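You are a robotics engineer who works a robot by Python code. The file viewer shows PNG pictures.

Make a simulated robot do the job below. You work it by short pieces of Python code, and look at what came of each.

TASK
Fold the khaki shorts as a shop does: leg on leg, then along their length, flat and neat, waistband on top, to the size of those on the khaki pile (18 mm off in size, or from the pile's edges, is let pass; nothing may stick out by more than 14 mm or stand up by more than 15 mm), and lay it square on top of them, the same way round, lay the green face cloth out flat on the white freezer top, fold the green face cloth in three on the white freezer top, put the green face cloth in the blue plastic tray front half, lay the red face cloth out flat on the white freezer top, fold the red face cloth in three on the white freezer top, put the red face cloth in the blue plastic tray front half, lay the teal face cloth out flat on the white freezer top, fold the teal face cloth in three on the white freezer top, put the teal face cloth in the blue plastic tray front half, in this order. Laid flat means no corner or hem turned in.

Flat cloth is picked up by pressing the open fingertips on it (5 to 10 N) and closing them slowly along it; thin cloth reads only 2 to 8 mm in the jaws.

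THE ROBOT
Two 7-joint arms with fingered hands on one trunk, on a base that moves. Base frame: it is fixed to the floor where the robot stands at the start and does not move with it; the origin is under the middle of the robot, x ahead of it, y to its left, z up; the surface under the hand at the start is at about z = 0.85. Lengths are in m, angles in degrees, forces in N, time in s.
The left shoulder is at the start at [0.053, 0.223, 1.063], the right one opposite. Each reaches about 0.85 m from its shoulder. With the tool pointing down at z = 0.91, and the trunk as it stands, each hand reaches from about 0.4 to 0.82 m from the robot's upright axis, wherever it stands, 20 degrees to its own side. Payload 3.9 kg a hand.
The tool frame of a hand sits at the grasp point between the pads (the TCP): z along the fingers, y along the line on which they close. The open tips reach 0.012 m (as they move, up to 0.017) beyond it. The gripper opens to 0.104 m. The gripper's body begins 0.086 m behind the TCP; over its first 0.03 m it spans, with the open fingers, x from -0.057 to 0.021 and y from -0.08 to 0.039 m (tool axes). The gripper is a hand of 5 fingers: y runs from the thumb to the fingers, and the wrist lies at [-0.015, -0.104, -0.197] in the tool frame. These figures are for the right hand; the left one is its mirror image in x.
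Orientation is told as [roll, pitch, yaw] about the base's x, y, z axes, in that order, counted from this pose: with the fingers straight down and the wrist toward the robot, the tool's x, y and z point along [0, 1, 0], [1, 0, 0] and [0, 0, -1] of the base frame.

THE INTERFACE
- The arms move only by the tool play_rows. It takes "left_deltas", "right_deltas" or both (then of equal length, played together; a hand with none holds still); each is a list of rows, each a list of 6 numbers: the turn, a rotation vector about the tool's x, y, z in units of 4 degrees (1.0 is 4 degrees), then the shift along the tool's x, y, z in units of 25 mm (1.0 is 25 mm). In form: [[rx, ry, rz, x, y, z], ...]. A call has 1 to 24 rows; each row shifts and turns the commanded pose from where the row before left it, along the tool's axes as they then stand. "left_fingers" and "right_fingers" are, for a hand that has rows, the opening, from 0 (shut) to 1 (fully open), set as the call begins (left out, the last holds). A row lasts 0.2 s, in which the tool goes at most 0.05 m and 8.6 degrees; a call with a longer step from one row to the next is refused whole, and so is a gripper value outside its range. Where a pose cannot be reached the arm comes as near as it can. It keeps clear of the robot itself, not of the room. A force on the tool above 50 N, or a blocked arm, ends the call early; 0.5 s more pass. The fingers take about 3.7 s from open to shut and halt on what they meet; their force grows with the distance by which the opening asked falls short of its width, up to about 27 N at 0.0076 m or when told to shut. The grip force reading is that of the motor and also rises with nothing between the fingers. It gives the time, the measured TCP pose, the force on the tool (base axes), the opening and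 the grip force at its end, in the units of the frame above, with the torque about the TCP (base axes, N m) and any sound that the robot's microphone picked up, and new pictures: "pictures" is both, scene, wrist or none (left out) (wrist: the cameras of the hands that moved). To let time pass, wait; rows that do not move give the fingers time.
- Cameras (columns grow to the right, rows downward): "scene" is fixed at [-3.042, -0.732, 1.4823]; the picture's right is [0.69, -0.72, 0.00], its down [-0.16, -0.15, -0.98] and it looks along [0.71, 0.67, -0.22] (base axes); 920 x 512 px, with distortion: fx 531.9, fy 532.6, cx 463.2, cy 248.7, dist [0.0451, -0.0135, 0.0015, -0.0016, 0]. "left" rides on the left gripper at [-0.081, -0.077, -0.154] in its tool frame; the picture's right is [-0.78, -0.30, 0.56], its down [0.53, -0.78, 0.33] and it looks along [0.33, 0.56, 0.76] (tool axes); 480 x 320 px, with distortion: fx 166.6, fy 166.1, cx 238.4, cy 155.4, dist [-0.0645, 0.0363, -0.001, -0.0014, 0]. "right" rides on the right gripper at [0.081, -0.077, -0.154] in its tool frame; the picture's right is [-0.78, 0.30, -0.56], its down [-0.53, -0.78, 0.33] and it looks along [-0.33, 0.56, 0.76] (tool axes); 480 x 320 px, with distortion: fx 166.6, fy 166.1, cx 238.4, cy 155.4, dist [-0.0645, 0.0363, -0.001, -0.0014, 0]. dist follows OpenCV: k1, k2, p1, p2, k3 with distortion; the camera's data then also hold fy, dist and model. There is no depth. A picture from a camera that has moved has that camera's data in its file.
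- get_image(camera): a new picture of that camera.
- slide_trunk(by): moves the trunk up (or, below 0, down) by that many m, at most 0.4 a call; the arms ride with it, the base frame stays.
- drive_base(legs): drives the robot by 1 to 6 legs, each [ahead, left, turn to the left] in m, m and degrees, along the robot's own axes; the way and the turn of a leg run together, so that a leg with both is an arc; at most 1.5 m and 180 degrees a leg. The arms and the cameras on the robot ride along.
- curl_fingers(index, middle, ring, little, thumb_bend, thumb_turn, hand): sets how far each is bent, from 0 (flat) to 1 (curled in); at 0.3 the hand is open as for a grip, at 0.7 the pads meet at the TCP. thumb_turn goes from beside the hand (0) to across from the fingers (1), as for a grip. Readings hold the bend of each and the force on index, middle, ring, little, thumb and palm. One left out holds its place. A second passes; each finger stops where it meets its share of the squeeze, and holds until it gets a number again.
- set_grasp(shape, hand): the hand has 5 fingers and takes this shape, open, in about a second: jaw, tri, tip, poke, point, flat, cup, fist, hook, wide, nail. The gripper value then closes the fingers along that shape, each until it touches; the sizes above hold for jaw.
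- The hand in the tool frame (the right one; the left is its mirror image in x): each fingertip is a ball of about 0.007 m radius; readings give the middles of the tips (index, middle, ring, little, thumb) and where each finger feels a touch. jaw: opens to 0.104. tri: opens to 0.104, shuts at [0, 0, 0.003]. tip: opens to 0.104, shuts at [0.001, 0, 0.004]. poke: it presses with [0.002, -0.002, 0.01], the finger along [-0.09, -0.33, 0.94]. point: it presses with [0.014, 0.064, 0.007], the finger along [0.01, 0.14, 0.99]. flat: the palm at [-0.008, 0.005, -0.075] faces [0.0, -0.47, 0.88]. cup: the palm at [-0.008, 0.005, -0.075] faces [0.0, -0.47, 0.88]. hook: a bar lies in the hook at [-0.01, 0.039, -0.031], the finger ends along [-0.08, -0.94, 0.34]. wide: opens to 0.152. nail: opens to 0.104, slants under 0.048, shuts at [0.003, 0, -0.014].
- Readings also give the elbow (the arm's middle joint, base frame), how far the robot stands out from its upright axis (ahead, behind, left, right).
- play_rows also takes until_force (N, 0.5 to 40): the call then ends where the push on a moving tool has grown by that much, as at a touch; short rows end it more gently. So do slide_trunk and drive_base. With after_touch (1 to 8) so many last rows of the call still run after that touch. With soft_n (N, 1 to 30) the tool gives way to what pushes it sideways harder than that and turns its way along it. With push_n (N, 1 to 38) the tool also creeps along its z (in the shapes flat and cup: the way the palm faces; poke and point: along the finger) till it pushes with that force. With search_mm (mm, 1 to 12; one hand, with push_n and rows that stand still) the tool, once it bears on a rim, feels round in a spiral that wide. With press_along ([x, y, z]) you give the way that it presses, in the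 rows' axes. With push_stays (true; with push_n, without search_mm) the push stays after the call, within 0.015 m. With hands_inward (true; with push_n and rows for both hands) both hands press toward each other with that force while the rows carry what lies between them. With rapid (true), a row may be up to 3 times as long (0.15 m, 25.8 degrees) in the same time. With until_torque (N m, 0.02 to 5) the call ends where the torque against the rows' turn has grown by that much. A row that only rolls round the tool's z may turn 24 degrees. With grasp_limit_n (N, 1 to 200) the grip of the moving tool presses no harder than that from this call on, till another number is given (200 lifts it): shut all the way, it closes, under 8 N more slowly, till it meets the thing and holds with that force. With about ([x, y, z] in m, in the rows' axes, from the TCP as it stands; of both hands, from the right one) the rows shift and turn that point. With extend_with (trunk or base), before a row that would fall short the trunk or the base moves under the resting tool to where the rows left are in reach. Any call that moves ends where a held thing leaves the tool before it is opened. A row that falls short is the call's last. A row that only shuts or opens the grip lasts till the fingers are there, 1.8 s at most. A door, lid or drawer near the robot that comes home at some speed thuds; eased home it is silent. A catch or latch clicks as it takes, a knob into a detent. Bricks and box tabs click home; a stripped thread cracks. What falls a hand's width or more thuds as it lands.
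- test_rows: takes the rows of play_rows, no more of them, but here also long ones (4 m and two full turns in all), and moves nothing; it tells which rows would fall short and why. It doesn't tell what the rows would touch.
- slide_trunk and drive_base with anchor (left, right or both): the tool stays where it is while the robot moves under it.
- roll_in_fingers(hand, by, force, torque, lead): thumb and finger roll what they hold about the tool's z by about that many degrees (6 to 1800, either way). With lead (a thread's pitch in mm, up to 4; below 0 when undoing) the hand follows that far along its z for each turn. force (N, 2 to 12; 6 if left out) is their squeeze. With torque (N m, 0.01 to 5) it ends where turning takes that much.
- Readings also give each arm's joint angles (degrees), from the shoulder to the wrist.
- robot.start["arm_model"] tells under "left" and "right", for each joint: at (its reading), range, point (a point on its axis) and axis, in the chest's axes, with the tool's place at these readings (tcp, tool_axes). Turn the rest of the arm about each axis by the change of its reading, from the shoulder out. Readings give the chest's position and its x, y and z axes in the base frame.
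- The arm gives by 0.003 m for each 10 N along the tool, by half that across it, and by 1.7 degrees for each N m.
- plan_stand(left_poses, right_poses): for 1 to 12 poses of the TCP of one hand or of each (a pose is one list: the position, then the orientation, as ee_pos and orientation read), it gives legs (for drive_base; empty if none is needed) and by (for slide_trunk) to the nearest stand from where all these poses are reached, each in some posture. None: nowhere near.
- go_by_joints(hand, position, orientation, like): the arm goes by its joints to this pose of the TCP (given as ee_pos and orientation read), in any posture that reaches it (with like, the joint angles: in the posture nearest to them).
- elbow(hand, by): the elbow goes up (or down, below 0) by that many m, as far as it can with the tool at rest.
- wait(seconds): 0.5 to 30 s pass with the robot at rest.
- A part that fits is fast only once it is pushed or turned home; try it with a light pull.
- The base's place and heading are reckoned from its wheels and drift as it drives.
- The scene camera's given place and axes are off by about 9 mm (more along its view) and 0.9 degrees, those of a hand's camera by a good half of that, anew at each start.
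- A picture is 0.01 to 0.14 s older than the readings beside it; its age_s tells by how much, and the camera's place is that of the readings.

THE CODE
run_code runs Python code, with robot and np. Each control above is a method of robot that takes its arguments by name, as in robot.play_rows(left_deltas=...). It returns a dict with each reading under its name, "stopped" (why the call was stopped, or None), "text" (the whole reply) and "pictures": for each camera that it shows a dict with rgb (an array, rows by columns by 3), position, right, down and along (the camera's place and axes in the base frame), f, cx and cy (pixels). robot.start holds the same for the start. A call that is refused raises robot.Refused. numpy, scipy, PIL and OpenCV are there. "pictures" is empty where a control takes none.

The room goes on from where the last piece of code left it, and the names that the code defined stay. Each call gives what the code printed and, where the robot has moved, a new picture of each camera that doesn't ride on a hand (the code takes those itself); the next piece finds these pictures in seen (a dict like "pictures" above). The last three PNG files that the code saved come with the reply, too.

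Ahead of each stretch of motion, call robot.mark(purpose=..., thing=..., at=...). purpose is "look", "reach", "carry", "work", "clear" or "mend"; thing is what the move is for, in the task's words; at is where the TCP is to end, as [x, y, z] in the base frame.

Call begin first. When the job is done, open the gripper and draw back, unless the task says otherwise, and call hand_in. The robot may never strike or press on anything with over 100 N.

Request:
begin()

```text
The code runs in /workdir/runs/start0.
t: 0.0
left_ee_pos: [0.3345, 0.5036, 1.0608]
left_orientation: [0.0, 0.0, -0.1]
left_wrist_force: [0.0, 0.0, 0.0]
left_ft_torque: [0.0, 0.0, 0.0]
left_opening: 0.1037
left_gripper_force: 0.2
left_shape: jaw
left_bend: [0.3, 0.3, 0.3, 0.3, 0.3, 0.97]
left_finger forces: [0.1, 0.1, 0.0, 0.0, 0.0, 0.0]
left_fingertips: [[-0.006, 0.0585, 0.0031], [0.012, 0.059, 0.0037], [0.0286, 0.0605, -0.0004], [0.0424, 0.0568, -0.0196], [0.0003, -0.0596, 0.0021]]
left_joint angles: [-47.1, 79.7, 101.7, 110.1, 93.5, -98.3, 10.0]
left_elbow: [0.019, 0.549, 1.045]
right_ee_pos: [0.436, 0.0166, 1.1014]
right_orientation: [-0.2, 0.0, 0.1]
right_wrist_force: [0.0, 0.0, 0.0]
right_ft_torque: [0.0, 0.0, 0.0]
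right_opening: 0.1037
right_gripper_force: 0.0
right_shape: jaw
right_bend: [0.3, 0.3, 0.3, 0.3, 0.3, 0.97]
right_finger forces: [0.1, 0.1, 0.0, 0.1, 0.0, 0.0]
right_fingertips: [[0.0062, 0.0576, 0.003], [-0.0109, 0.0585, 0.0039], [-0.0278, 0.059, 0.0004], [-0.043, 0.0576, -0.0188], [-0.0009, -0.0591, 0.0015]]
right_joint angles: [132.5, 16.7, -82.5, 102.2, -91.6, 97.0, -94.9]
right_elbow: [0.317, -0.298, 1.243]
trunk travel left (down, up): [-0.186, 0.205]
robot x, y, heading: [0.002, 0.0031, -0.1]
stands out: [0.51, 0.42, 0.61, 0.35]
chest position: [0.0142, 0.0023, 1.0686]
chest axes: [[0.9885, -0.0003, -0.1509], [0.0, 1.0, -0.0022], [0.1509, 0.0021, 0.9885]]
at 0 s; pictures: scene
```

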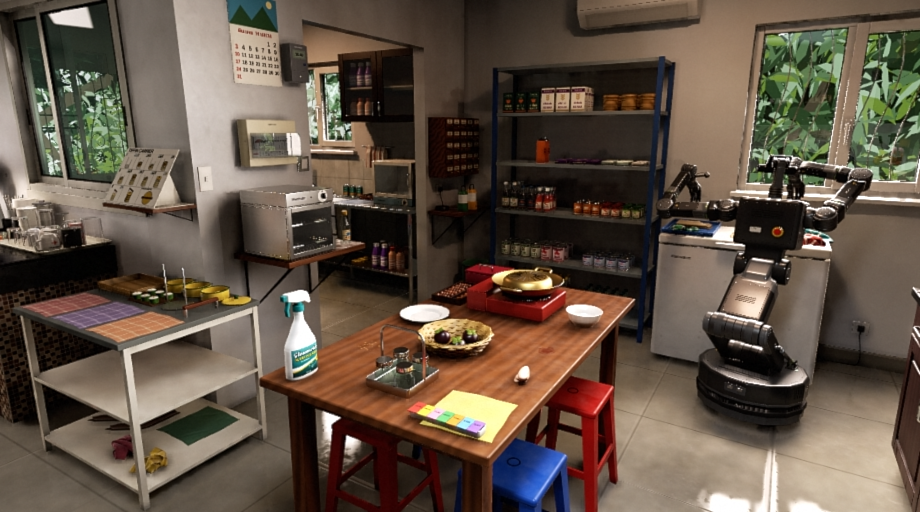

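```python
import numpy as np, cv2
from PIL import Image
print(robot.start.keys())
def save(p,name,scale=2):
    im=Image.fromarray(np.asarray(p['rgb']).astype(np.uint8))
    im=im.resize((im.width*scale,im.height*scale),Image.LANCZOS); im.save(name)
r=robot.get_image(camera='left'); print(r.keys()); L=r['pictures']['left']; print({k:v for k,v in L.items() if k!='rgb'})
R=robot.get_image(camera='right')['pictures']['right'];print({k:v for k,v in R.items() if k!='rgb'})
S=robot.get_image(camera='scene')['pictures']['scene'];print({k:v for k,v in S.items() if k!='rgb'})
save(L,'L.png',3);save(R,'R.png',3)
Image.fromarray(S['rgb'][140:300,630:900]).resize((1350,800),Image.LANCZOS).save('S.png')
print(robot.start['arm_model'])
```

```text
dict_keys(['stopped', 'text', 't', 'left_ee_pos', 'left_orientation', 'left_wrist_force', 'left_ft_torque', 'left_opening', 'left_gripper_force', 'left_shape', 'left_bend', 'left_finger forces', 'left_fingertips', 'left_joint angles', 'left_elbow', 'right_ee_pos', 'right_orientation', 'right_wrist_force', 'right_ft_torque', 'right_opening', 'right_gripper_force', 'right_shape', 'right_bend', 'right_finger forces', 'right_fingertips', 'right_joint angles', 'right_elbow', 'trunk travel left (down, up)', 'robot x, y, heading', 'stands out', 'chest position', 'chest axes', 'pictures', 'arm_model'])
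dict_keys(['stopped', 'text', 'taken', 'pictures'])
{'position': array([0.2565, 0.4213, 1.215 ]), 'right': array([-0.2976, -0.7754, -0.5569]), 'down': array([-0.7755,  0.5366, -0.3326]), 'along': array([ 0.5568,  0.3329, -0.761 ]), 'f': 166.6, 'cx': 238.4, 'cy': 155.4, 'fy': 166.1, 'dist': array([-0.0645,  0.0363, -0.001 , -0.0014,  0.    ]), 'model': 'radial', 'age_s': 0.134}
{'position': array([0.3587, 0.0987, 1.255 ]), 'right': array([ 0.2966, -0.7749,  0.5581]), 'down': array([-0.7767, -0.5358, -0.3312]), 'along': array([ 0.5556, -0.3353, -0.7608]), 'f': 166.6, 'cx': 238.4, 'cy': 155.4, 'fy': 166.1, 'dist': array([-0.0645,  0.0363, -0.001 , -0.0014,  0.    ]), 'model': 'radial', 'age_s': 0.115}
{'position': array([-3.042 , -0.732 ,  1.4823]), 'right': array([ 0.6903, -0.7235,  0.    ]), 'down': array([-0.1573, -0.1501, -0.9761]), 'along': array([ 0.7062,  0.6738, -0.2174]), 'f': 531.9, 'cx': 463.2, 'cy': 248.7, 'fy': 532.6, 'dist': array([ 0.0451, -0.0135,  0.0015, -0.0016,  0.    ]), 'model': 'radial', 'age_s': 0.142}
{'left': {'at': [-47.06, 79.74, 101.74, 110.06, 93.55, -98.31, 9.98], 'range': [[-66.0, 170.0], [-23.0, 147.0], [-147.0, 147.0], [2.0, 144.0], [-164.0, 164.0], [-115.0, 115.0], [-172.0, 172.0]], 'point': [[0.0393, 0.1512, 0.0009], [0.0392, 0.2208, 0.001], [0.0264, 0.3175, -0.0107], [0.0078, 0.5466, -0.0219], [0.065, 0.5494, 0.0586], [0.1836, 0.5133, 0.2227], [0.223, 0.5135, 0.1843]], 'axis': [[0.0003, -1.0, -0.0021], [0.6817, 0.0018, -0.7316], [0.1306, -0.9842, 0.1193], [0.8139, 0.0377, -0.5798], [-0.5766, 0.1752, -0.798], [-0.1217, -0.9843, -0.1282], [-0.7161, -0.0024, 0.698]], 'slides': [False, False, False, False, False, False, False], 'tcp': [0.3167, 0.499, 0.0435], 'tool_axes': [[0.0007, 1.0, 0.0041], [0.9884, -0.0013, 0.1519], [0.1519, 0.004, -0.9884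]]}, 'right': {'at': [132.51, 16.73, -82.54, 102.24, -91.58, 97.0, -94.88], 'range': [[-66.0, 170.0], [-23.0, 147.0], [-147.0, 147.0], [2.0, 144.0], [-164.0, 164.0], [-115.0, 115.0], [-172.0, 172.0]], 'point': [[0.0394, -0.1558, 0.0002], [0.0394, -0.2253, 0.0001], [0.1087, -0.2537, 0.0636], [0.273, -0.3011, 0.2178], [0.2844, -0.207, 0.2459], [0.2782, -0.0037, 0.2761], [0.3176, -0.0036, 0.2377]], 'axis': [[0.0003, -1.0, -0.0021], [0.6761, 0.0018, -0.7368], [0.7057, -0.289, 0.6469], [-0.6979, -0.1261, 0.705], [-0.0302, 0.9887, 0.147], [-0.6961, 0.0847, -0.7129], [0.7157, 0.0024, -0.6984]], 'slides': [False, False, False, False, False, False, False], 'tcp': [0.4112, 0.0118, 0.097], 'tool_axes': [[-0.002, 1.0, 0.0014], [0.9885, 0.0018, 0.1512], [0.1512, 0.0017, -0.9885]]}}
at 0 s; pictures: L.png, R.png, S.png
```

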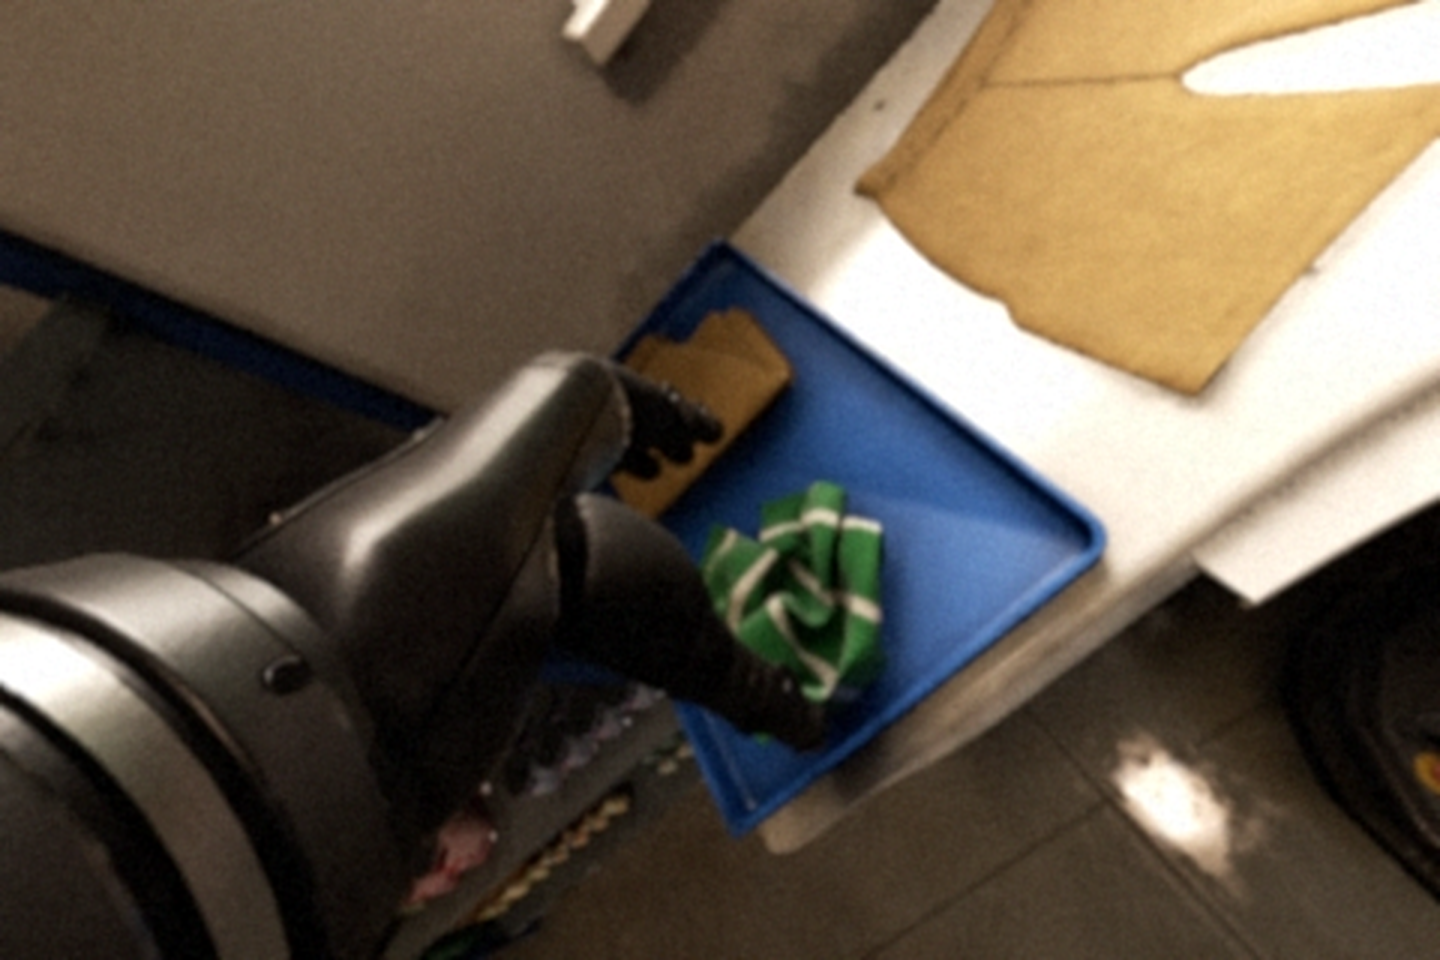

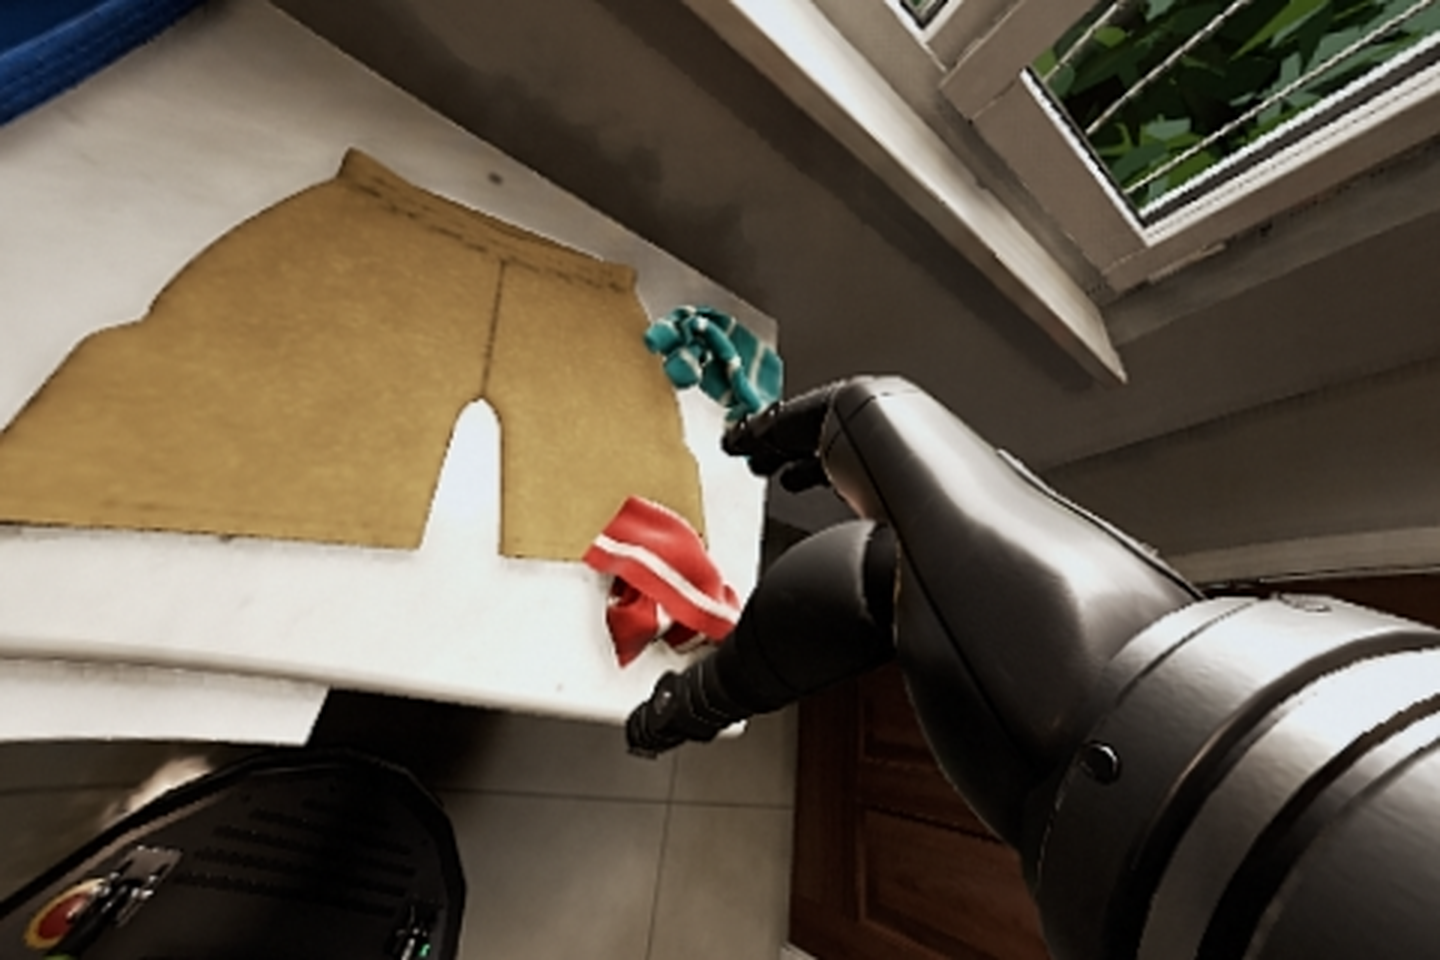

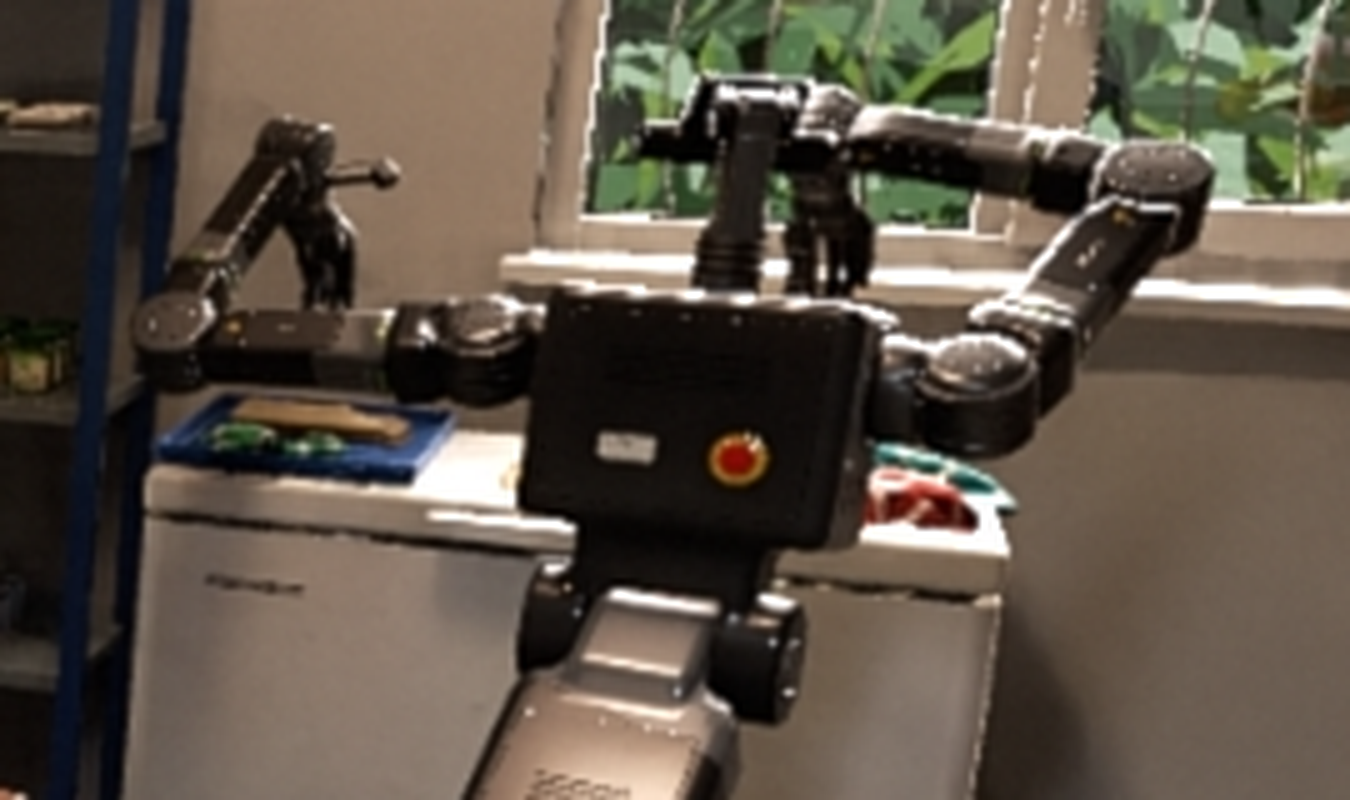

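```python
from scipy.spatial.transform import Rotation as Rot
from PIL import ImageDraw
def proj(p,P):
    P=np.asarray(P,float); d=P-np.asarray(p['position'])
    x=d@p['right']; y=d@p['down']; z=d@p['along']
    z=np.where(z<1e-3,1e-3,z)
    a=x/z;b=y/z; r2=a*a+b*b
    k1,k2,p1,p2,k3=p['dist']
    s=1+k1*r2+k2*r2*r2+k3*r2**3
    u=a*s+2*p1*a*b+p2*(r2+2*a*a); v=b*s+p1*(r2+2*b*b)+2*p2*a*b
    return np.stack([p['f']*u+p['cx'],p['fy']*v+p['cy']],-1)
def ray(p,u,v):
    K=np.array([[p['f'],0,p['cx']],[0,p['fy'],p['cy']],[0,0,1]])
    n=cv2.undistortPointsIter(np.array([[[u,v]]],float),K,np.asarray(p['dist'],float),None,None,(3,100,1e-9))[0,0]
    d=n[0]*p['right']+n[1]*p['down']+p['along']; return d/np.linalg.norm(d)
def onz(p,u,v,z=0.85):
    d=ray(p,u,v); o=np.asarray(p['position']); return o+d*(z-o[2])/d[2]
def tri(obs):
    A=np.zeros((3,3));b=np.zeros(3)
    for p,u,v in obs:
        d=ray(p,u,v);M=np.eye(3)-np.outer(d,d);A+=M;b+=M@p['position']
    X=np.linalg.solve(A,b)
    return X,[np.round(proj(p,X)-[u,v],1) for p,u,v in obs]
def ortho(p,z=0.85,xr=(0.2,0.9),yr=(-0.5,0.75),res=0.001,grid=0.05,name=None,gain=1.0):
    xs=np.arange(xr[1],xr[0],-res); ys=np.arange(yr[1],yr[0],-res)
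    X,Y=np.meshgrid(xs,ys,indexing='ij'); P=np.stack([X,Y,np.full_like(X,z)],-1)
    uv=proj(p,P).astype(np.float32)
    im=cv2.remap(np.asarray(p['rgb']).astype(np.uint8),uv[...,0],uv[...,1],cv2.INTER_CUBIC)
    if gain!=1: im=np.clip(im*gain,0,255).astype(np.uint8)
    if grid:
        I=Image.fromarray(im);D=ImageDraw.Draw(I,'RGBA')
        for gx in np.arange(np.ceil(xr[0]/grid)*grid,xr[1],grid):
            r=(xr[1]-gx)/res; D.line([(0,r),(I.width,r)],fill=(255,0,255,70)); D.text((2,r),'%.2f'%gx,fill=(255,60,255,255))
        for gy in np.arange(np.ceil(yr[0]/grid)*grid,yr[1],grid):
            c=(yr[1]-gy)/res; D.line([(c,0),(c,I.height)],fill=(255,0,255,70)); D.text((c+1,2),'%.2f'%gy,fill=(255,60,255,255))
        im=np.array(I)
    if name: Image.fromarray(im).save(name)
    return im
L0,R0,S0=L,R,S
ortho(L,name='L.png');ortho(R,name='R.png');
```

```text
at 0 s; pictures: L.png, R.png
```

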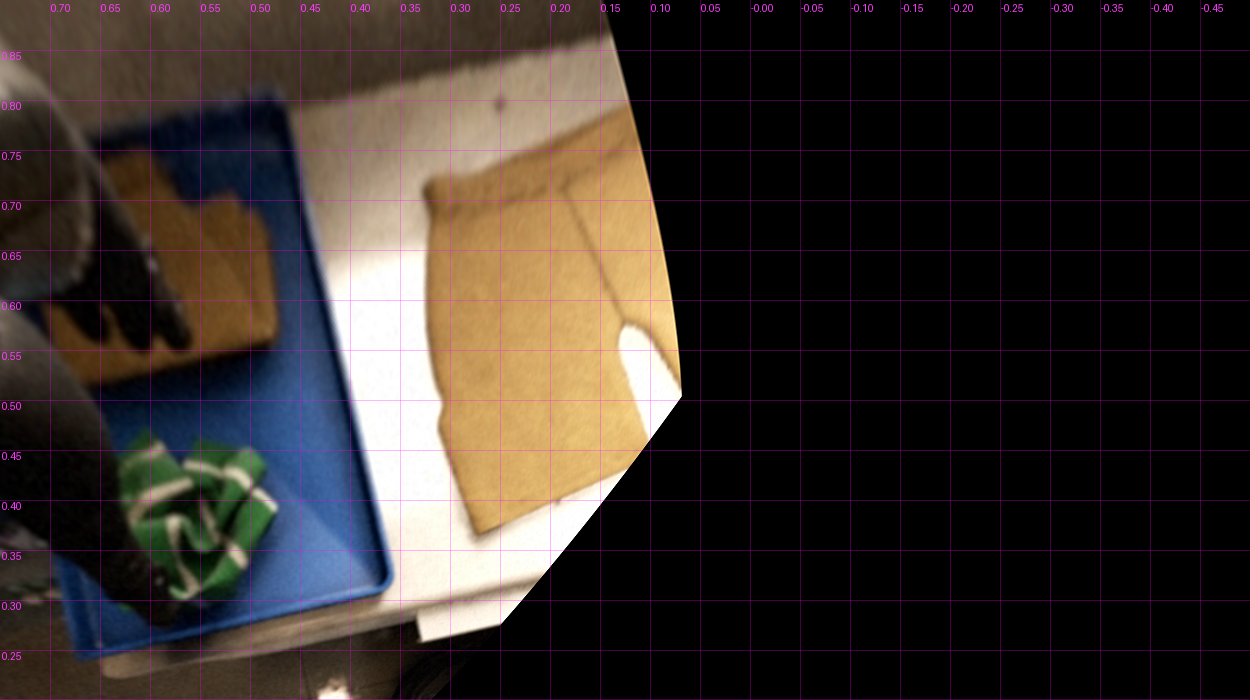

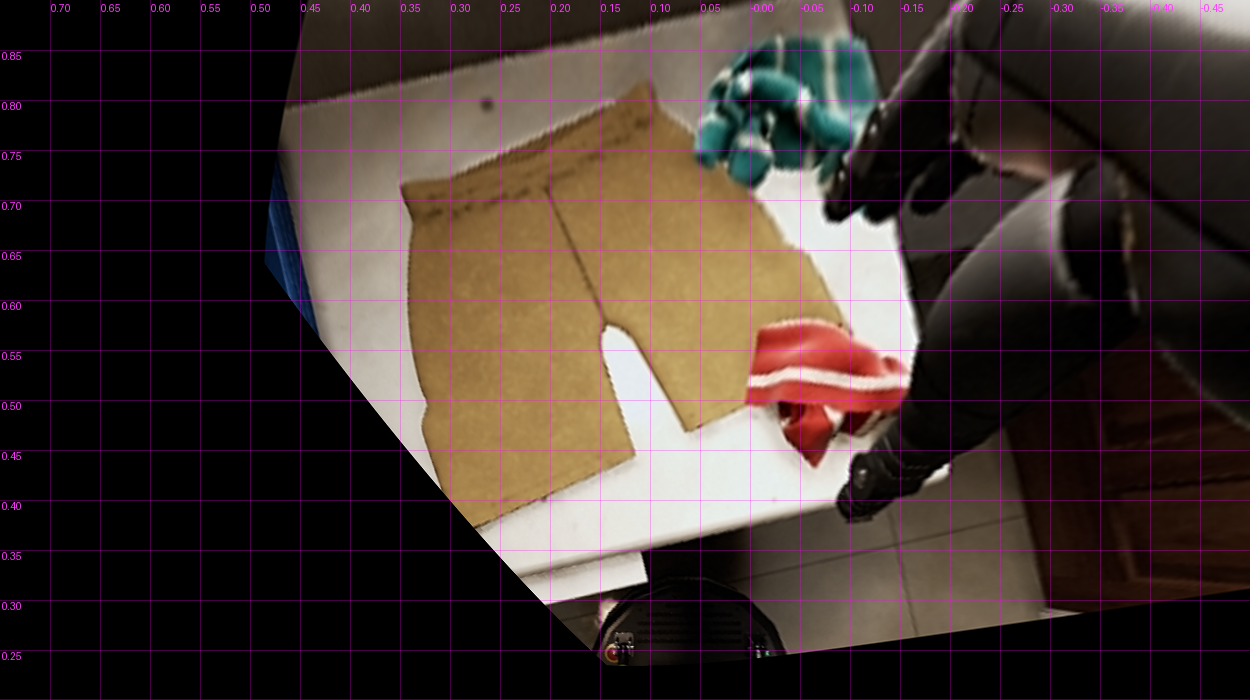

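```python
def crop(p,box,s,name,gamma=1.0,ticks=10):
    a=np.asarray(p['rgb']).astype(float)[box[1]:box[3],box[0]:box[2]]
    a=(255*(a/255)**gamma).astype(np.uint8)
    I=Image.fromarray(a).resize((a.shape[1]*s,a.shape[0]*s),Image.BICUBIC);D=ImageDraw.Draw(I,'RGBA')
    for u in range(-(-box[0]//ticks)*ticks,box[2],ticks):
        c=(u-box[0]+.5)*s;D.line([(c,0),(c,8)],fill=(255,0,255,255));D.text((c+2,8),str(u),fill=(255,0,255,255))
    for v in range(-(-box[1]//ticks)*ticks,box[3],ticks):
        c=(v-box[1]+.5)*s;D.line([(0,c),(8,c)],fill=(255,0,255,255));D.text((10,c-5),str(v),fill=(255,0,255,255))
    I.save(name)
f=lambda a,b:((a+.5)/3-.5,(b+.5)/3-.5)
for l,r in [((880,104),(496,178)),((1182,78),(482,398)),((1313,270),(232,538)),((857,188),(352,148))]:
    print(tri([(L0,*f(*l)),(R0,*f(*r))]))
crop(L0,(180,70,310,190),8,'L.png',0.6)
crop(S0,(650,205,740,250),14,'S.png',0.7,5)
crop(R0,(170,70,290,240),6,'R.png',0.8)
```

```text
(array([0.77837356, 0.25593294, 0.86471524]), [array([-0.5, -0.4]), array([-0.2,  0.7])])
(array([0.56281721, 0.13995836, 0.86640977]), [array([-1.7, -0.8]), array([-0.4,  1.5])])
(array([0.39744419, 0.1998334 , 0.86195446]), [array([-3.1, -0.9]), array([-1. ,  2.1])])
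(array([0.68654582, 0.33029258, 0.87605576]), [array([-1.1, -1. ]), array([-0.3,  1.8])])
at 0 s; pictures: L.png, S.png, R.png
```

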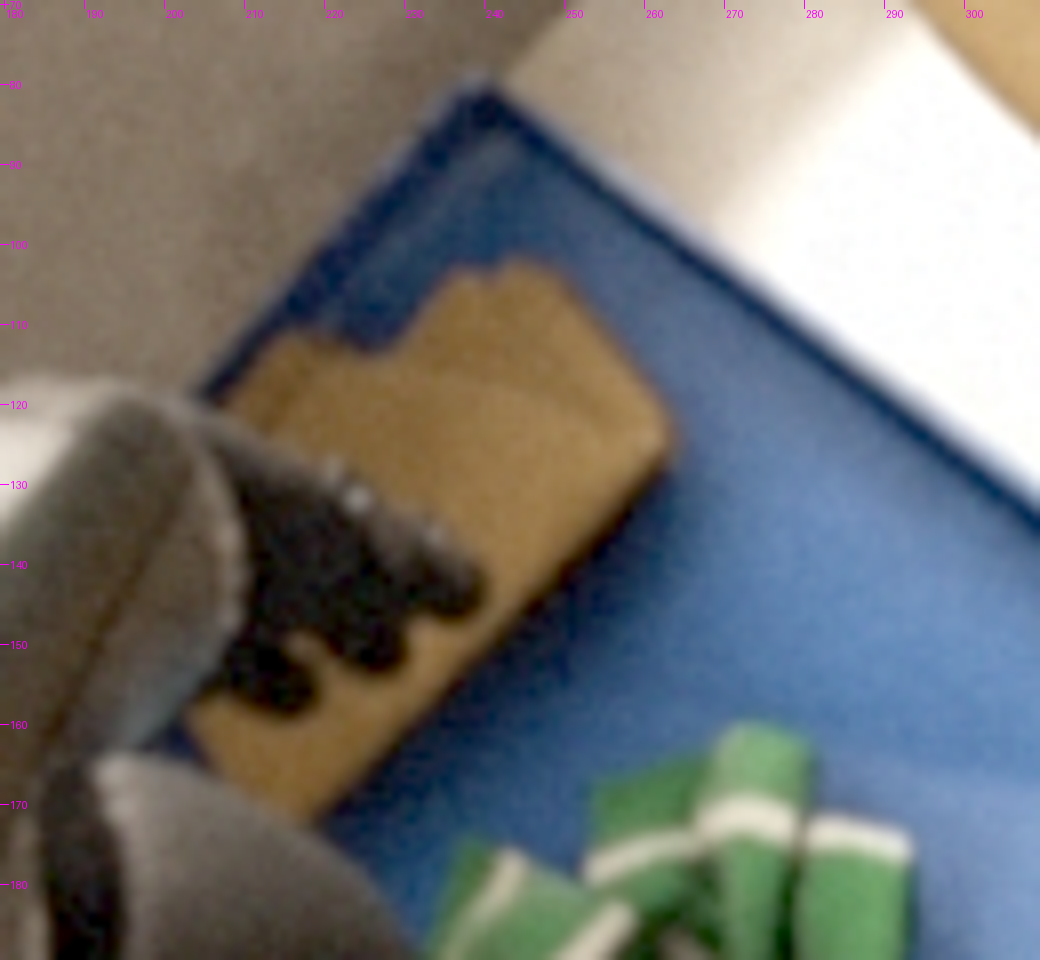

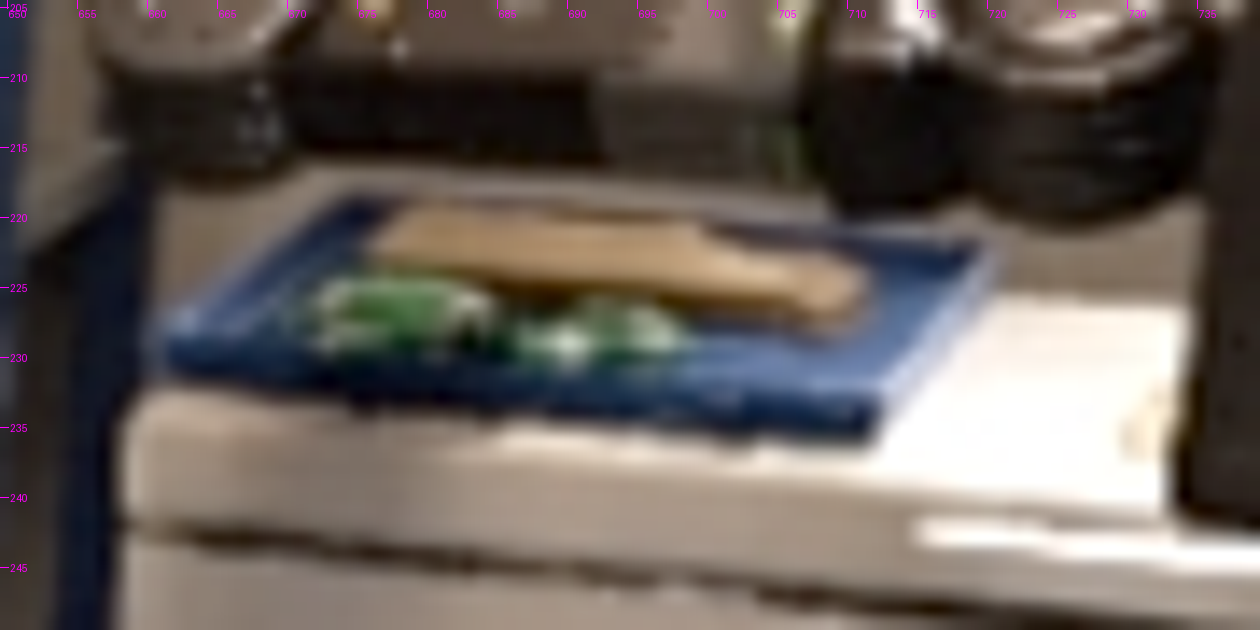

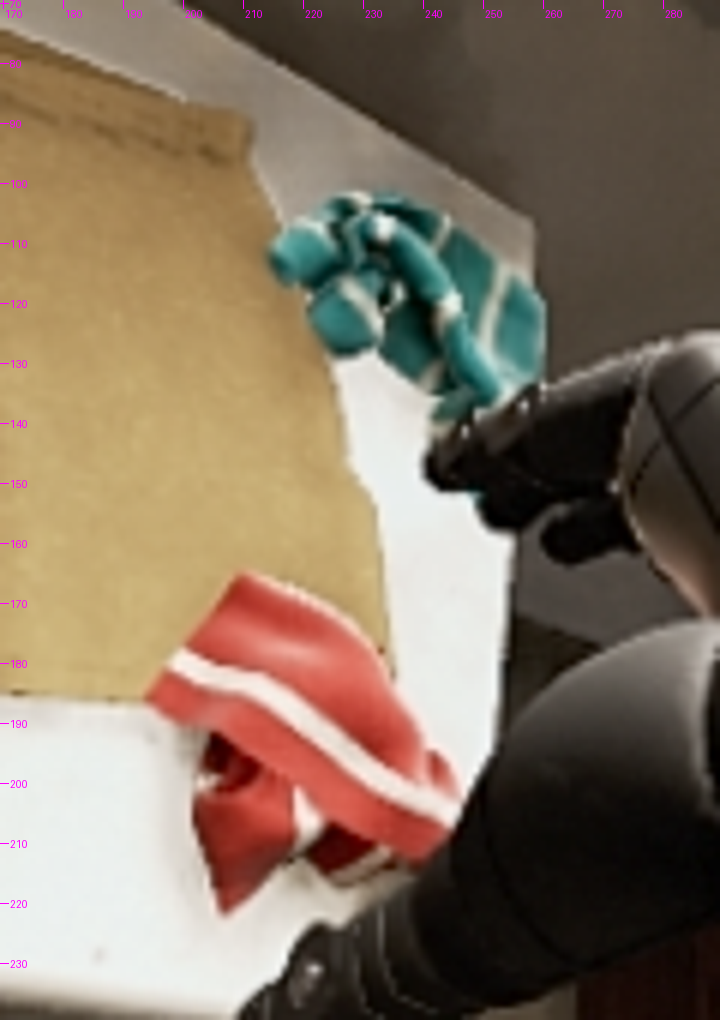

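```python
import time
from scipy.spatial.transform import Slerp
from scipy.interpolate import PchipInterpolator
RB=np.array([[0,1,0],[1,0,0],[0,0,-1.]]).T
def o2R(o): return Rot.from_euler('xyz',o,degrees=True).as_matrix()@RB
def R2o(R): return Rot.from_matrix(R@RB.T).as_euler('xyz',degrees=True)
ST=dict(robot.start)
def upd(r):
    for k,v in r.items():
        if k not in('pictures',): ST[k]=v
    return r
def pose(h): return np.array(ST[h+'_ee_pos'],float),o2R(ST[h+'_orientation'])
def rows_from(p0,R0_,ps,Rs):
    out=[];p,R=p0,R0_
    for q,Q in zip(ps,Rs):
        out.append(list(np.degrees(Rot.from_matrix(R.T@Q).as_rotvec())/4)+list(R.T@(q-p)/0.025));p,R=q,Q
    return [[float(x) for x in r] for r in out]
def trow(h,poses):
    p,R=pose(h)
    return rows_from(p,R,[np.array(a[0],float) for a in poses],[o2R(a[1]) if np.ndim(a[1])==1 else a[1] for a in poses])
r=robot.test_rows(left_deltas=trow('left',[((0.5,0.5,1.05),(0,0,-20)),((0.69,0.32,0.95),(0,0,-68)),((0.69,0.32,0.87),(0,0,-68))]),right_deltas=trow('right',[((0.42,0.1,1.05),(0,0,50)),((0.38,0.26,0.95),(0,0,112)),((0.38,0.26,0.87),(0,0,112))]))
print(r)
print(robot.plan_stand(left_poses=[[0.69,0.32,0.865,0,0,-68],[0.75,0.15,0.88,0,0,-68]],right_poses=[[0.38,0.26,0.865,0,0,112],[0.48,0.0,0.88,0,0,112]]))
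```

```text
{'stopped': None, 'text': 'left hand would fall short: row 2, 3 (row 2: joint 1, 2 at its end (1 is at the shoulder); short by 0.036 m and 6.0 degrees; the last pose is in reach with the trunk moved by -0.05 m; with extend_with the robot looks for a place from which the rows are in reach)\nright hand would fall short: row 2, 3 (row 2: joint 7 at its end (1 is at the shoulder); short by 0.092 m and 29.0 degrees; another posture of the arm reaches the last pose; with extend_with the robot looks for a place from which the rows are in reach)\nleft fingertips at the last pose, as now bent (base frame): [[0.706, 0.263, 0.869], [0.722, 0.269, 0.868], [0.738, 0.274, 0.872], [0.751, 0.282, 0.891], [0.668, 0.374, 0.87]]\nright fingertips at the last pose, as now bent (base frame): [[0.352, 0.311, 0.868], [0.367, 0.318, 0.867], [0.383, 0.324, 0.871], [0.398, 0.328, 0.89], [0.402, 0.205, 0.869]]', 'left hand would fall short': 'row 2, 3 (row 2: joint 1, 2 at its end (1 is at the shoulder); short by 0.036 m and 6.0 degrees; the last pose is in reach with the trunk moved by -0.05 m; with extend_with the robot looks for a place from which the rows are in reach)', 'right hand would fall short': 'row 2, 3 (row 2: joint 7 at its end (1 is at the shoulder); short by 0.092 m and 29.0 degrees; another posture of the arm reaches the last pose; with extend_with the robot looks for a place from which the rows are in reach)', 'left fingertips at the last pose, as now bent (base frame)': [[0.706, 0.263, 0.869], [0.722, 0.269, 0.868], [0.738, 0.274, 0.872], [0.751, 0.282, 0.891], [0.668, 0.374, 0.87]], 'right fingertips at the last pose, as now bent (base frame)': [[0.352, 0.311, 0.868], [0.367, 0.318, 0.867], [0.383, 0.324, 0.871], [0.398, 0.328, 0.89], [0.402, 0.205, 0.869]], 'pictures':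 {}}
{'stopped': None, 'text': 'legs: [[0.075, 0.0, 0.0]]\nby: -0.1', 'legs': [[0.075, 0.0, 0.0]], 'by': -0.1, 'pictures': {}}
at 0 s; pictures: scene
```

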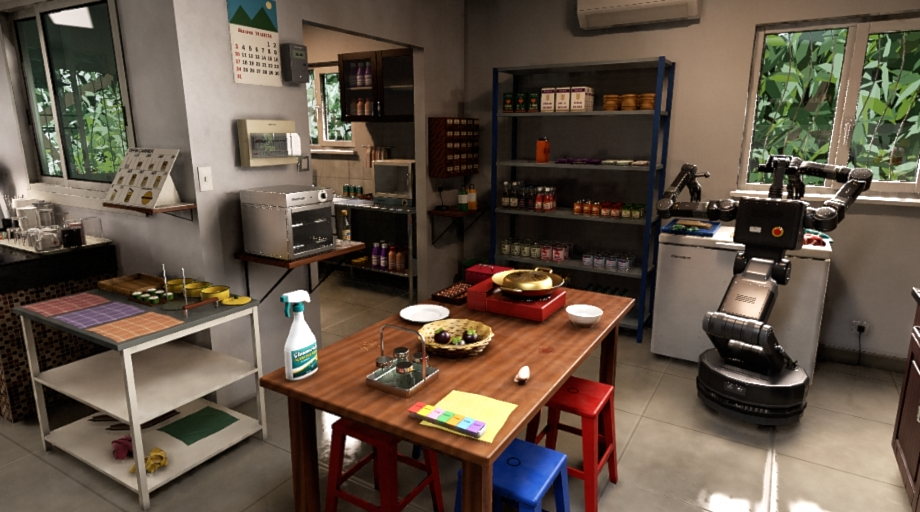

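```python
from scipy.optimize import least_squares
AM=robot.start['arm_model']
def rodr(a,t):
    K=np.array([[0,-a[2],a[1]],[a[2],0,-a[0]],[-a[1],a[0],0]]);return np.eye(3)+np.sin(t)*K+(1-np.cos(t))*K@K
MM={h:dict(at=np.array(AM[h]['at']),rng=np.array(AM[h]['range']),pt=np.array(AM[h]['point']),ax=np.array(AM[h]['axis'])/np.linalg.norm(AM[h]['axis'],axis=1)[:,None],tcp=np.array(AM[h]['tcp']),R=Rot.from_matrix(np.array(AM[h]['tool_axes']).T).as_matrix()) for h in('left','right')}
def chest(): return np.array(ST['chest position']),np.array(ST['chest axes']).T
def fk(h,q,ch=None,full=False):
    m=MM[h];cp,cR=ch or chest();R=cR.copy();t=cp.copy();pts=[];axs=[]
    for i in range(7):
        pts.append(R@m['pt'][i]+t);axs.append(R@m['ax'][i])
        Q=rodr(m['ax'][i],np.radians(q[i]-m['at'][i]));t=t+R@(m['pt'][i]-Q@m['pt'][i]);R=R@Q
    if full: return R@m['tcp']+t,R@m['R'],np.array(pts),np.array(axs)
    return R@m['tcp']+t,R@m['R']
for h in MM:
    p,Rr,pts,axs=fk(h,ST[h+'_joint angles'],full=True);print(p,R2o(Rr),ST[h+'_ee_pos']);print(np.round(pts,3)); print('j7 axis in tool',Rr.T@axs[6], 'wrist',Rr.T@(pts[5]-p),Rr.T@(pts[6]-p))
def ik(h,p,R,q0,ch=None,marg=3,it=60):
    m=MM[h];q=np.array(q0,float);lo=m['rng'][:,0]+marg;hi=m['rng'][:,1]-marg;q=np.clip(q,lo,hi)
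    for k in range(it):
        a,A,pts,axs=fk(h,q,ch,True)
        e=np.r_[p-a,0.3*Rot.from_matrix(R@A.T).as_rotvec()]
        if np.linalg.norm(e)<3e-4:break
        J=np.r_[np.cross(axs,a-pts).T,0.3*axs.T]
        w=np.ones(7)
        for _ in range(3):
            Jw=J*w;dq=np.degrees(w*(Jw.T@np.linalg.solve(Jw@Jw.T+1e-4*np.eye(6),e)))
            bad=((q<=lo+1e-6)&(dq<0))|((q>=hi-1e-6)&(dq>0))
            if not bad.any():break
            w[bad]=0
        s=np.abs(dq).max()
        if s>15:dq*=15/s
        q=np.clip(q+dq,lo,hi)
    return q,np.linalg.norm(e)
rng=np.random.default_rng(0)
def allik(h,p,o,n=12,ch=None):
    out=[]
    for k in range(n):
        q,e=ik(h,np.array(p),o2R(o),rng.uniform(MM[h]['rng'][:,0],MM[h]['rng'][:,1]),ch)
        if e<1e-3: out.append(np.round(np.r_[q,fk(h,q,ch,True)[2][3]*100]))
    return np.array(out)
np.set_printoptions(suppress=True,linewidth=160,precision=4)
print(allik('left',(0.55,0.15,0.87),(0,0,0),20));print(allik('right',(0.55,-0.15,0.87),(0,0,0),20))
```

```text
[0.33373414 0.50143975 1.06218187] [ 0.12521024  0.00475809 -0.02304728] [0.3345, 0.5036, 1.0608]
[[0.053 0.153 1.063]
 [0.053 0.223 1.063]
 [0.039 0.32  1.053]
 [0.018 0.549 1.044]
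 [0.087 0.552 1.115]
 [0.229 0.516 1.259]
 [0.263 0.516 1.216]]
j7 axis in tool [-8.89212284e-05 -6.01701997e-01 -7.98603447e-01] wrist [ 0.01492984 -0.10434386 -0.19726096] [ 0.0150027  -0.07123736 -0.15332523]
[0.43534345 0.01445236 1.10263104] [-0.00029794 -0.03322542  0.12990871] [0.436, 0.0166, 1.1014]
[[ 5.300e-02 -1.540e-01  1.063e+00]
 [ 5.300e-02 -2.230e-01  1.063e+00]
 [ 1.310e-01 -2.510e-01  1.116e+00]
 [ 3.170e-01 -2.980e-01  1.243e+00]
 [ 3.320e-01 -2.040e-01  1.269e+00]
 [ 3.310e-01 -1.000e-03  1.300e+00]
 [ 3.640e-01 -1.000e-03  1.256e+00]]
j7 axis in tool [5.02876744e-05 6.01818804e-01 7.98515391e-01] wrist [-0.01499781 -0.1044083  -0.19715942] [-0.01502711 -0.07127053 -0.15324758]
[[  60.   27.  -37.  110. -149.  103. -137.   30.   36.   89.]
 [  80.   40.  -65.  110. -133.   89. -120.   30.   42.   99.]
 [ -52.  144.   53.  109. -114.   54.  -97.   30.   40.  119.]
 [ -52.  144.   53.  110. -114.   54.  -97.   30.   40.  119.]
 [ -52.  144.   53.  110.   66.  -54.   83.   30.   40.  119.]
 [ 128.   36. -127.  110. -114.   54.  -96.   30.   40.  119.]
 [  90.   43.  -79.  110.   52.  -82.   66.   31.   43.  103.]
 [  79.   40.  -65.  110.   47.  -89.   60.   30.   42.   98.]
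 [  48.   -1.  -10.  110.   -1. -112.    9.   27.   21.   82.]
 [ 139.   26. -144.  110.   71.  -40.   91.   29.   36.  125.]
 [  47.  -19.    5.  110.  160.  108.  169.   26.   12.   83.]]
[[  54.   18.  -27.  110. -159.  108. -147.   29.  -32.   86.]
 [ -63.  139.   67.  110.   62.  -64.   78.   30.  -42.  114.]
 [ -63.  139.   67.  110.   62.  -64.   78.   30.  -42.  114.]
 [ -52.  144.   53.  110.   66.  -54.   83.   30.  -40.  119.]
 [  49.    5.  -14.  110.    6. -111.   16.   28.  -24.   83.]
 [ 135.   30. -138.  110.   69.  -46.   88.   29.  -38.  122.]
 [ -52.  144.   53.  110. -114.   54.  -97.   30.  -40.  119.]]
at 0 s; pictures: none, as the robot has not moved
```

```python
crop(S0,(600,40,860,440),3,'S.png',0.6,20)
for uv in [(640,343),(652,357),(812,385),(700,405),(808,410),(755,428),(612,483),(600,400)]:
    print(uv,onz(S0,*uv,z=0))
ZT=0.86
def fz(p,a,b,z=ZT): return onz(p,*f(a,b),z=z)
A=fz(R0,270,0);B=fz(R0,775,318);print('back',A,B,np.degrees(np.arctan2(*(B-A)[[0,1]]*[1,-1])))
A=fz(R0,0,640);B=fz(R0,620,722);print('front',A,B,np.degrees(np.arctan2(*(B-A)[[0,1]]*[1,-1])))
A=fz(R0,778,325);B=fz(R0,757,590);print('right',A,B,np.degrees(np.arctan2(*(B-A)[[1,0]]*[-1,-1])))
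for nm,uv in dict(fr=(722,240),nr=(1108,545),nl=(733,835)).items(): print(nm,fz(L0,*uv,z=0.88))
print(tri([(L0,*f(722,240)),(S0,720.5,222)]),tri([(L0,*f(1108,545)),(S0,712,233.5)]),tri([(L0,*f(733,835)),(S0,660,228.5)]))
```

```text
(640, 343) [0.4131 0.8227 0.    ]
(652, 357) [0.2423 0.6567 0.    ]
(812, 385) [ 0.5245 -0.1895 -0.    ]
(700, 405) [-0.1834  0.1904  0.    ]
(808, 410) [ 0.1724 -0.2412  0.    ]
(755, 428) [-0.2239 -0.0938  0.    ]
(612, 483) [-1.1265  0.211   0.    ]
(600, 400) [-0.5198  0.6108 -0.    ]
back [0.7833 0.4563 0.86  ] [ 0.9062 -0.0778  0.86  ] 12.957852271790655
front [0.3294 0.2335 0.86  ] [ 0.3941 -0.0767  0.86  ] 11.790646439967363
right [ 0.8988 -0.0855  0.86  ] [ 0.5508 -0.1648  0.86  ] 12.837516705132586
fr [0.753  0.4629 0.88  ]
nr [0.307  0.3663 0.88  ]
nl [0.2428 0.6524 0.88  ]
(array([0.7524, 0.4709, 0.8748]), [array([-0.9,  2.7]), array([ 1.4, -0.5])]) (array([0.3061, 0.371 , 0.8692]), [array([-2.8,  3.1]), array([ 1.2, -0.1])]) (array([0.2411, 0.6664, 0.8674]), [array([-1.8,  1.3]), array([0.6, 0.4])])
at 0 s; pictures: S.png
```

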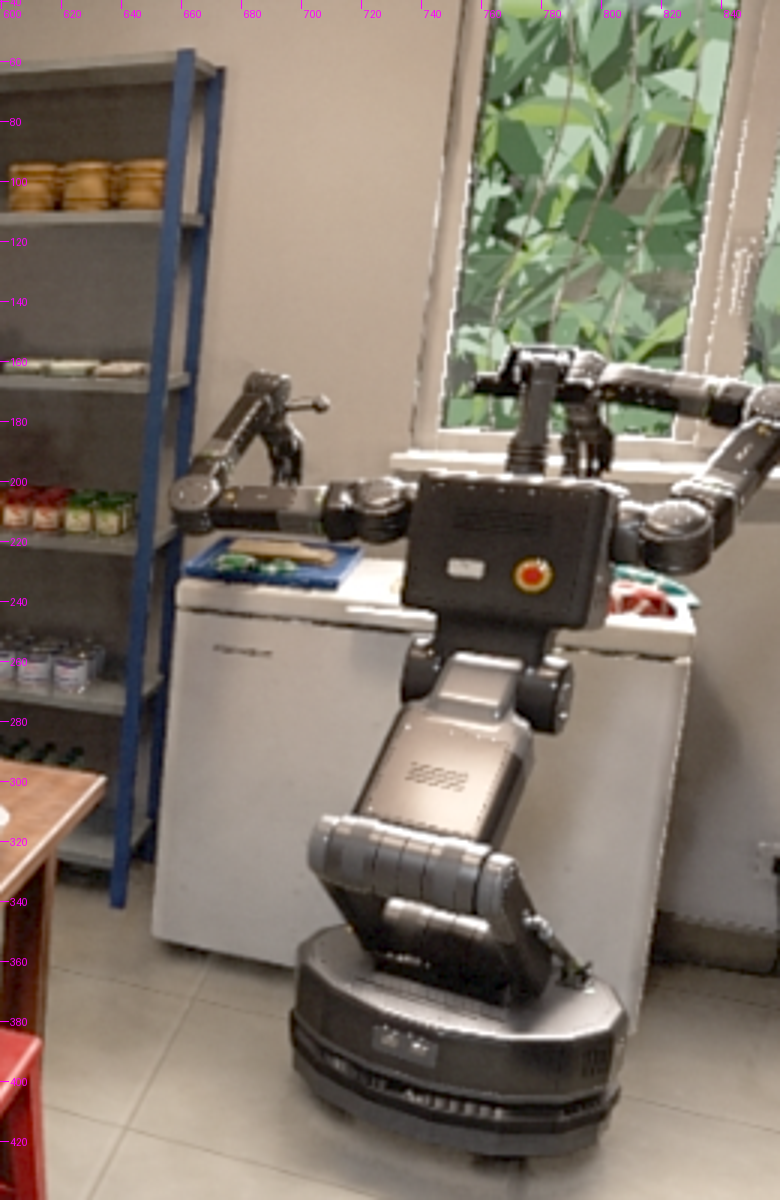

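```python
TH=12.4
FR=Rot.from_euler('z',TH,degrees=True).as_matrix()   # freezer frame -> base
def W(p): return FR@np.asarray(p,float)
def Fv(p): return FR.T@np.asarray(p,float)
def camF(p):
    q=dict(p)
    for k in('position','right','down','along'): q[k]=Fv(p[k])
    return q
ortho(camF(R0),z=0.858,xr=(0.3,0.92),yr=(-0.35,0.35),res=0.0007,name='R.png')
ortho(camF(L0),z=0.868,xr=(0.3,0.92),yr=(0.0,0.7),res=0.0007,name='L.png')
def chest_at(x,y,hd,dx=0,dz=0,pitch=8.7):
    Rz=Rot.from_euler('z',hd,degrees=True).as_matrix()
    return np.array([x,y,0])+Rz@np.array([0.012+dx,0,1.0686+dz]), Rz@Rot.from_euler('y',pitch,degrees=True).as_matrix()
ch=chest_at(-0.01,0.21,0,0.05,-0.05,15)
for h,p,o in [('left',(0.69,0.31,0.87),(0,0,-68)),('left',(0.70,0.22,0.87),(0,0,-78)),('right',(0.38,0.26,0.87),(0,0,112)),('right',(0.38,0.26,0.87),(0,0,-68)),('right',(0.41,0.09,0.87),(0,0,102))]:
    print(h,p,o);a=allik(h,p,o,24,ch);print(a[np.argsort(a[:,-1])] if len(a) else None)
```

```text
left (0.69, 0.31, 0.87) (0, 0, -68)
[[  85.    3.  -10.   55.   45. -101.  -47.   40.   44.   92.]
 [  94.   19.  -51.   55.  -97.   83.  141.   40.   52.   96.]
 [  93.   18.  -47.   55. -100.   85.  141.   40.   52.   96.]
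 [  98.   21.  -60.   55.  -89.   79.  142.   40.   53.   98.]
 [ 116.   24. -102.   55.  127.  -62.  -45.   39.   55.  106.]
 [ 120.   23. -110.   55.  136.  -59.  -47.   39.   54.  108.]
 [ 131.  -19.  143.   55.   82.   75.   84.   38.   34.  113.]
 [ 132.  -18.  144.   55.   80.   74.   84.   38.   34.  114.]
 [ 132.  -18.  144.   55.   80.   74.   84.   38.   34.  114.]]
left (0.7, 0.22, 0.87) (0, 0, -78)
[[  94.  -14.   13.   34.   19.  -98.  -63.   41.   36.   97.]
 [  97.   -1.  -33.   34.   65.  -89.  -53.   42.   41.   98.]
 [  99.    2.  -46.   34.   79.  -85.  -52.   42.   43.   99.]
 [  99.    2.  -47.   34.   79.  -84.  -52.   42.   43.   99.]
 [  99.    2.  -45.   34. -102.   85.  128.   42.   43.   99.]
 [ 100.    3.  -52.   34.  -96.   83.  129.   42.   43.  100.]
 [ 106.    6.  -73.   34.  105.  -76.  -52.   42.   44.  102.]
 [ 109.    6.  -84.   34.  -64.   73.  127.   42.   45.  103.]
 [ 113.    6. -100.   34.  -48.   69.  124.   42.   45.  105.]
 [ 118.    5. -116.   34.  149.  -66.  -60.   41.   44.  107.]
 [ 120.    3. -127.   34.  161.  -65.  -63.   41.   43.  108.]
 [ 124.  -20.  143.   34.   79.   77.   94.   39.   33.  109.]]
right (0.38, 0.26, 0.87) (0, 0, 112)
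[[  71.    3.  -39.  110.  -98.  109.  157.   37.   -2.   84.]
 [  74.    7.  -44.  110.  -94.  103.  158.   38.   -4.   85.]
 [  74.    6.  -43.  110.   85. -104.  -22.   38.   -4.   85.]
 [  90.   19.  -62.  110.   99.  -82.  -23.   40.  -10.   94.]
 [  96.   21.  -69.  110.  103.  -76.  -24.   40.  -12.   97.]
 [  98.   21.  -71.  110.  104.  -74.  -24.   40.  -12.   97.]
 [ 104.   23.  -78.  110.  -71.   68.  154.   40.  -13.  101.]
 [ 109.   24.  -84.  110.  113.  -63.  -28.   40.  -13.  103.]
 [ 111.   24.  -86.  110.  -66.   61.  151.   40.  -13.  104.]
 [ 128.   23. -105.  110.  -48.   47.  139.   38.  -12.  112.]]
right (0.38, 0.26, 0.87) (0, 0, -68)
[[ 129.  -10.  -98.   99.  -73.  112.   -8.   38.    6.  114.]
 [ 129.  -10.  -98.   99.  -73.  112.   -8.   38.    6.  114.]
 [ 133.  -11. -100.   99.  -70.  108.   -9.   37.    6.  115.]
 [ 137.  -12. -104.   99.  113. -104.  169.   36.    7.  117.]
 [ 138.  -12. -104.   99.  114. -103.  169.   36.    7.  118.]]
right (0.41, 0.09, 0.87) (0, 0, 102)
[[  65.   27.  -22.  118.  -85.  112.  152.   33.  -16.   83.]
 [  88.   49.  -57.  118.  110.  -82.  -34.   31.  -25.   95.]
 [  90.   50.  -60.  118.  111.  -80.  -35.   31.  -26.   96.]
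 [  98.   53.  -70.  118.  -65.   75.  143.   30.  -26.   99.]
 [ -42.  129.   61.  118.  137.  -53.  -55.   28.  -26.  112.]
 [ -39.  131.   56.  118.  140.  -52.  -57.   28.  -25.  113.]
 [ -39.  131.   57.  118.  -40.   52.  123.   28.  -25.  113.]
 [ 154.   41. -142.  118.  -22.   45.  107.   27.  -22.  119.]
 [ -24.  141.   36.  118.  -19.   44.  104.   27.  -21.  120.]
 [ 156.   39. -144.  118.  -20.   44.  105.   27.  -21.  120.]
 [ -21.  144.   32.  118.  -13.   43.   99.   26.  -20.  122.]
 [ -22.  144.   32.  118.  -13.   43.   99.   26.  -20.  122.]
 [ -21.  144.   32.  118.  -13.   43.   99.   26.  -20.  122.]]
at 0 s; pictures: R.png, L.png
```

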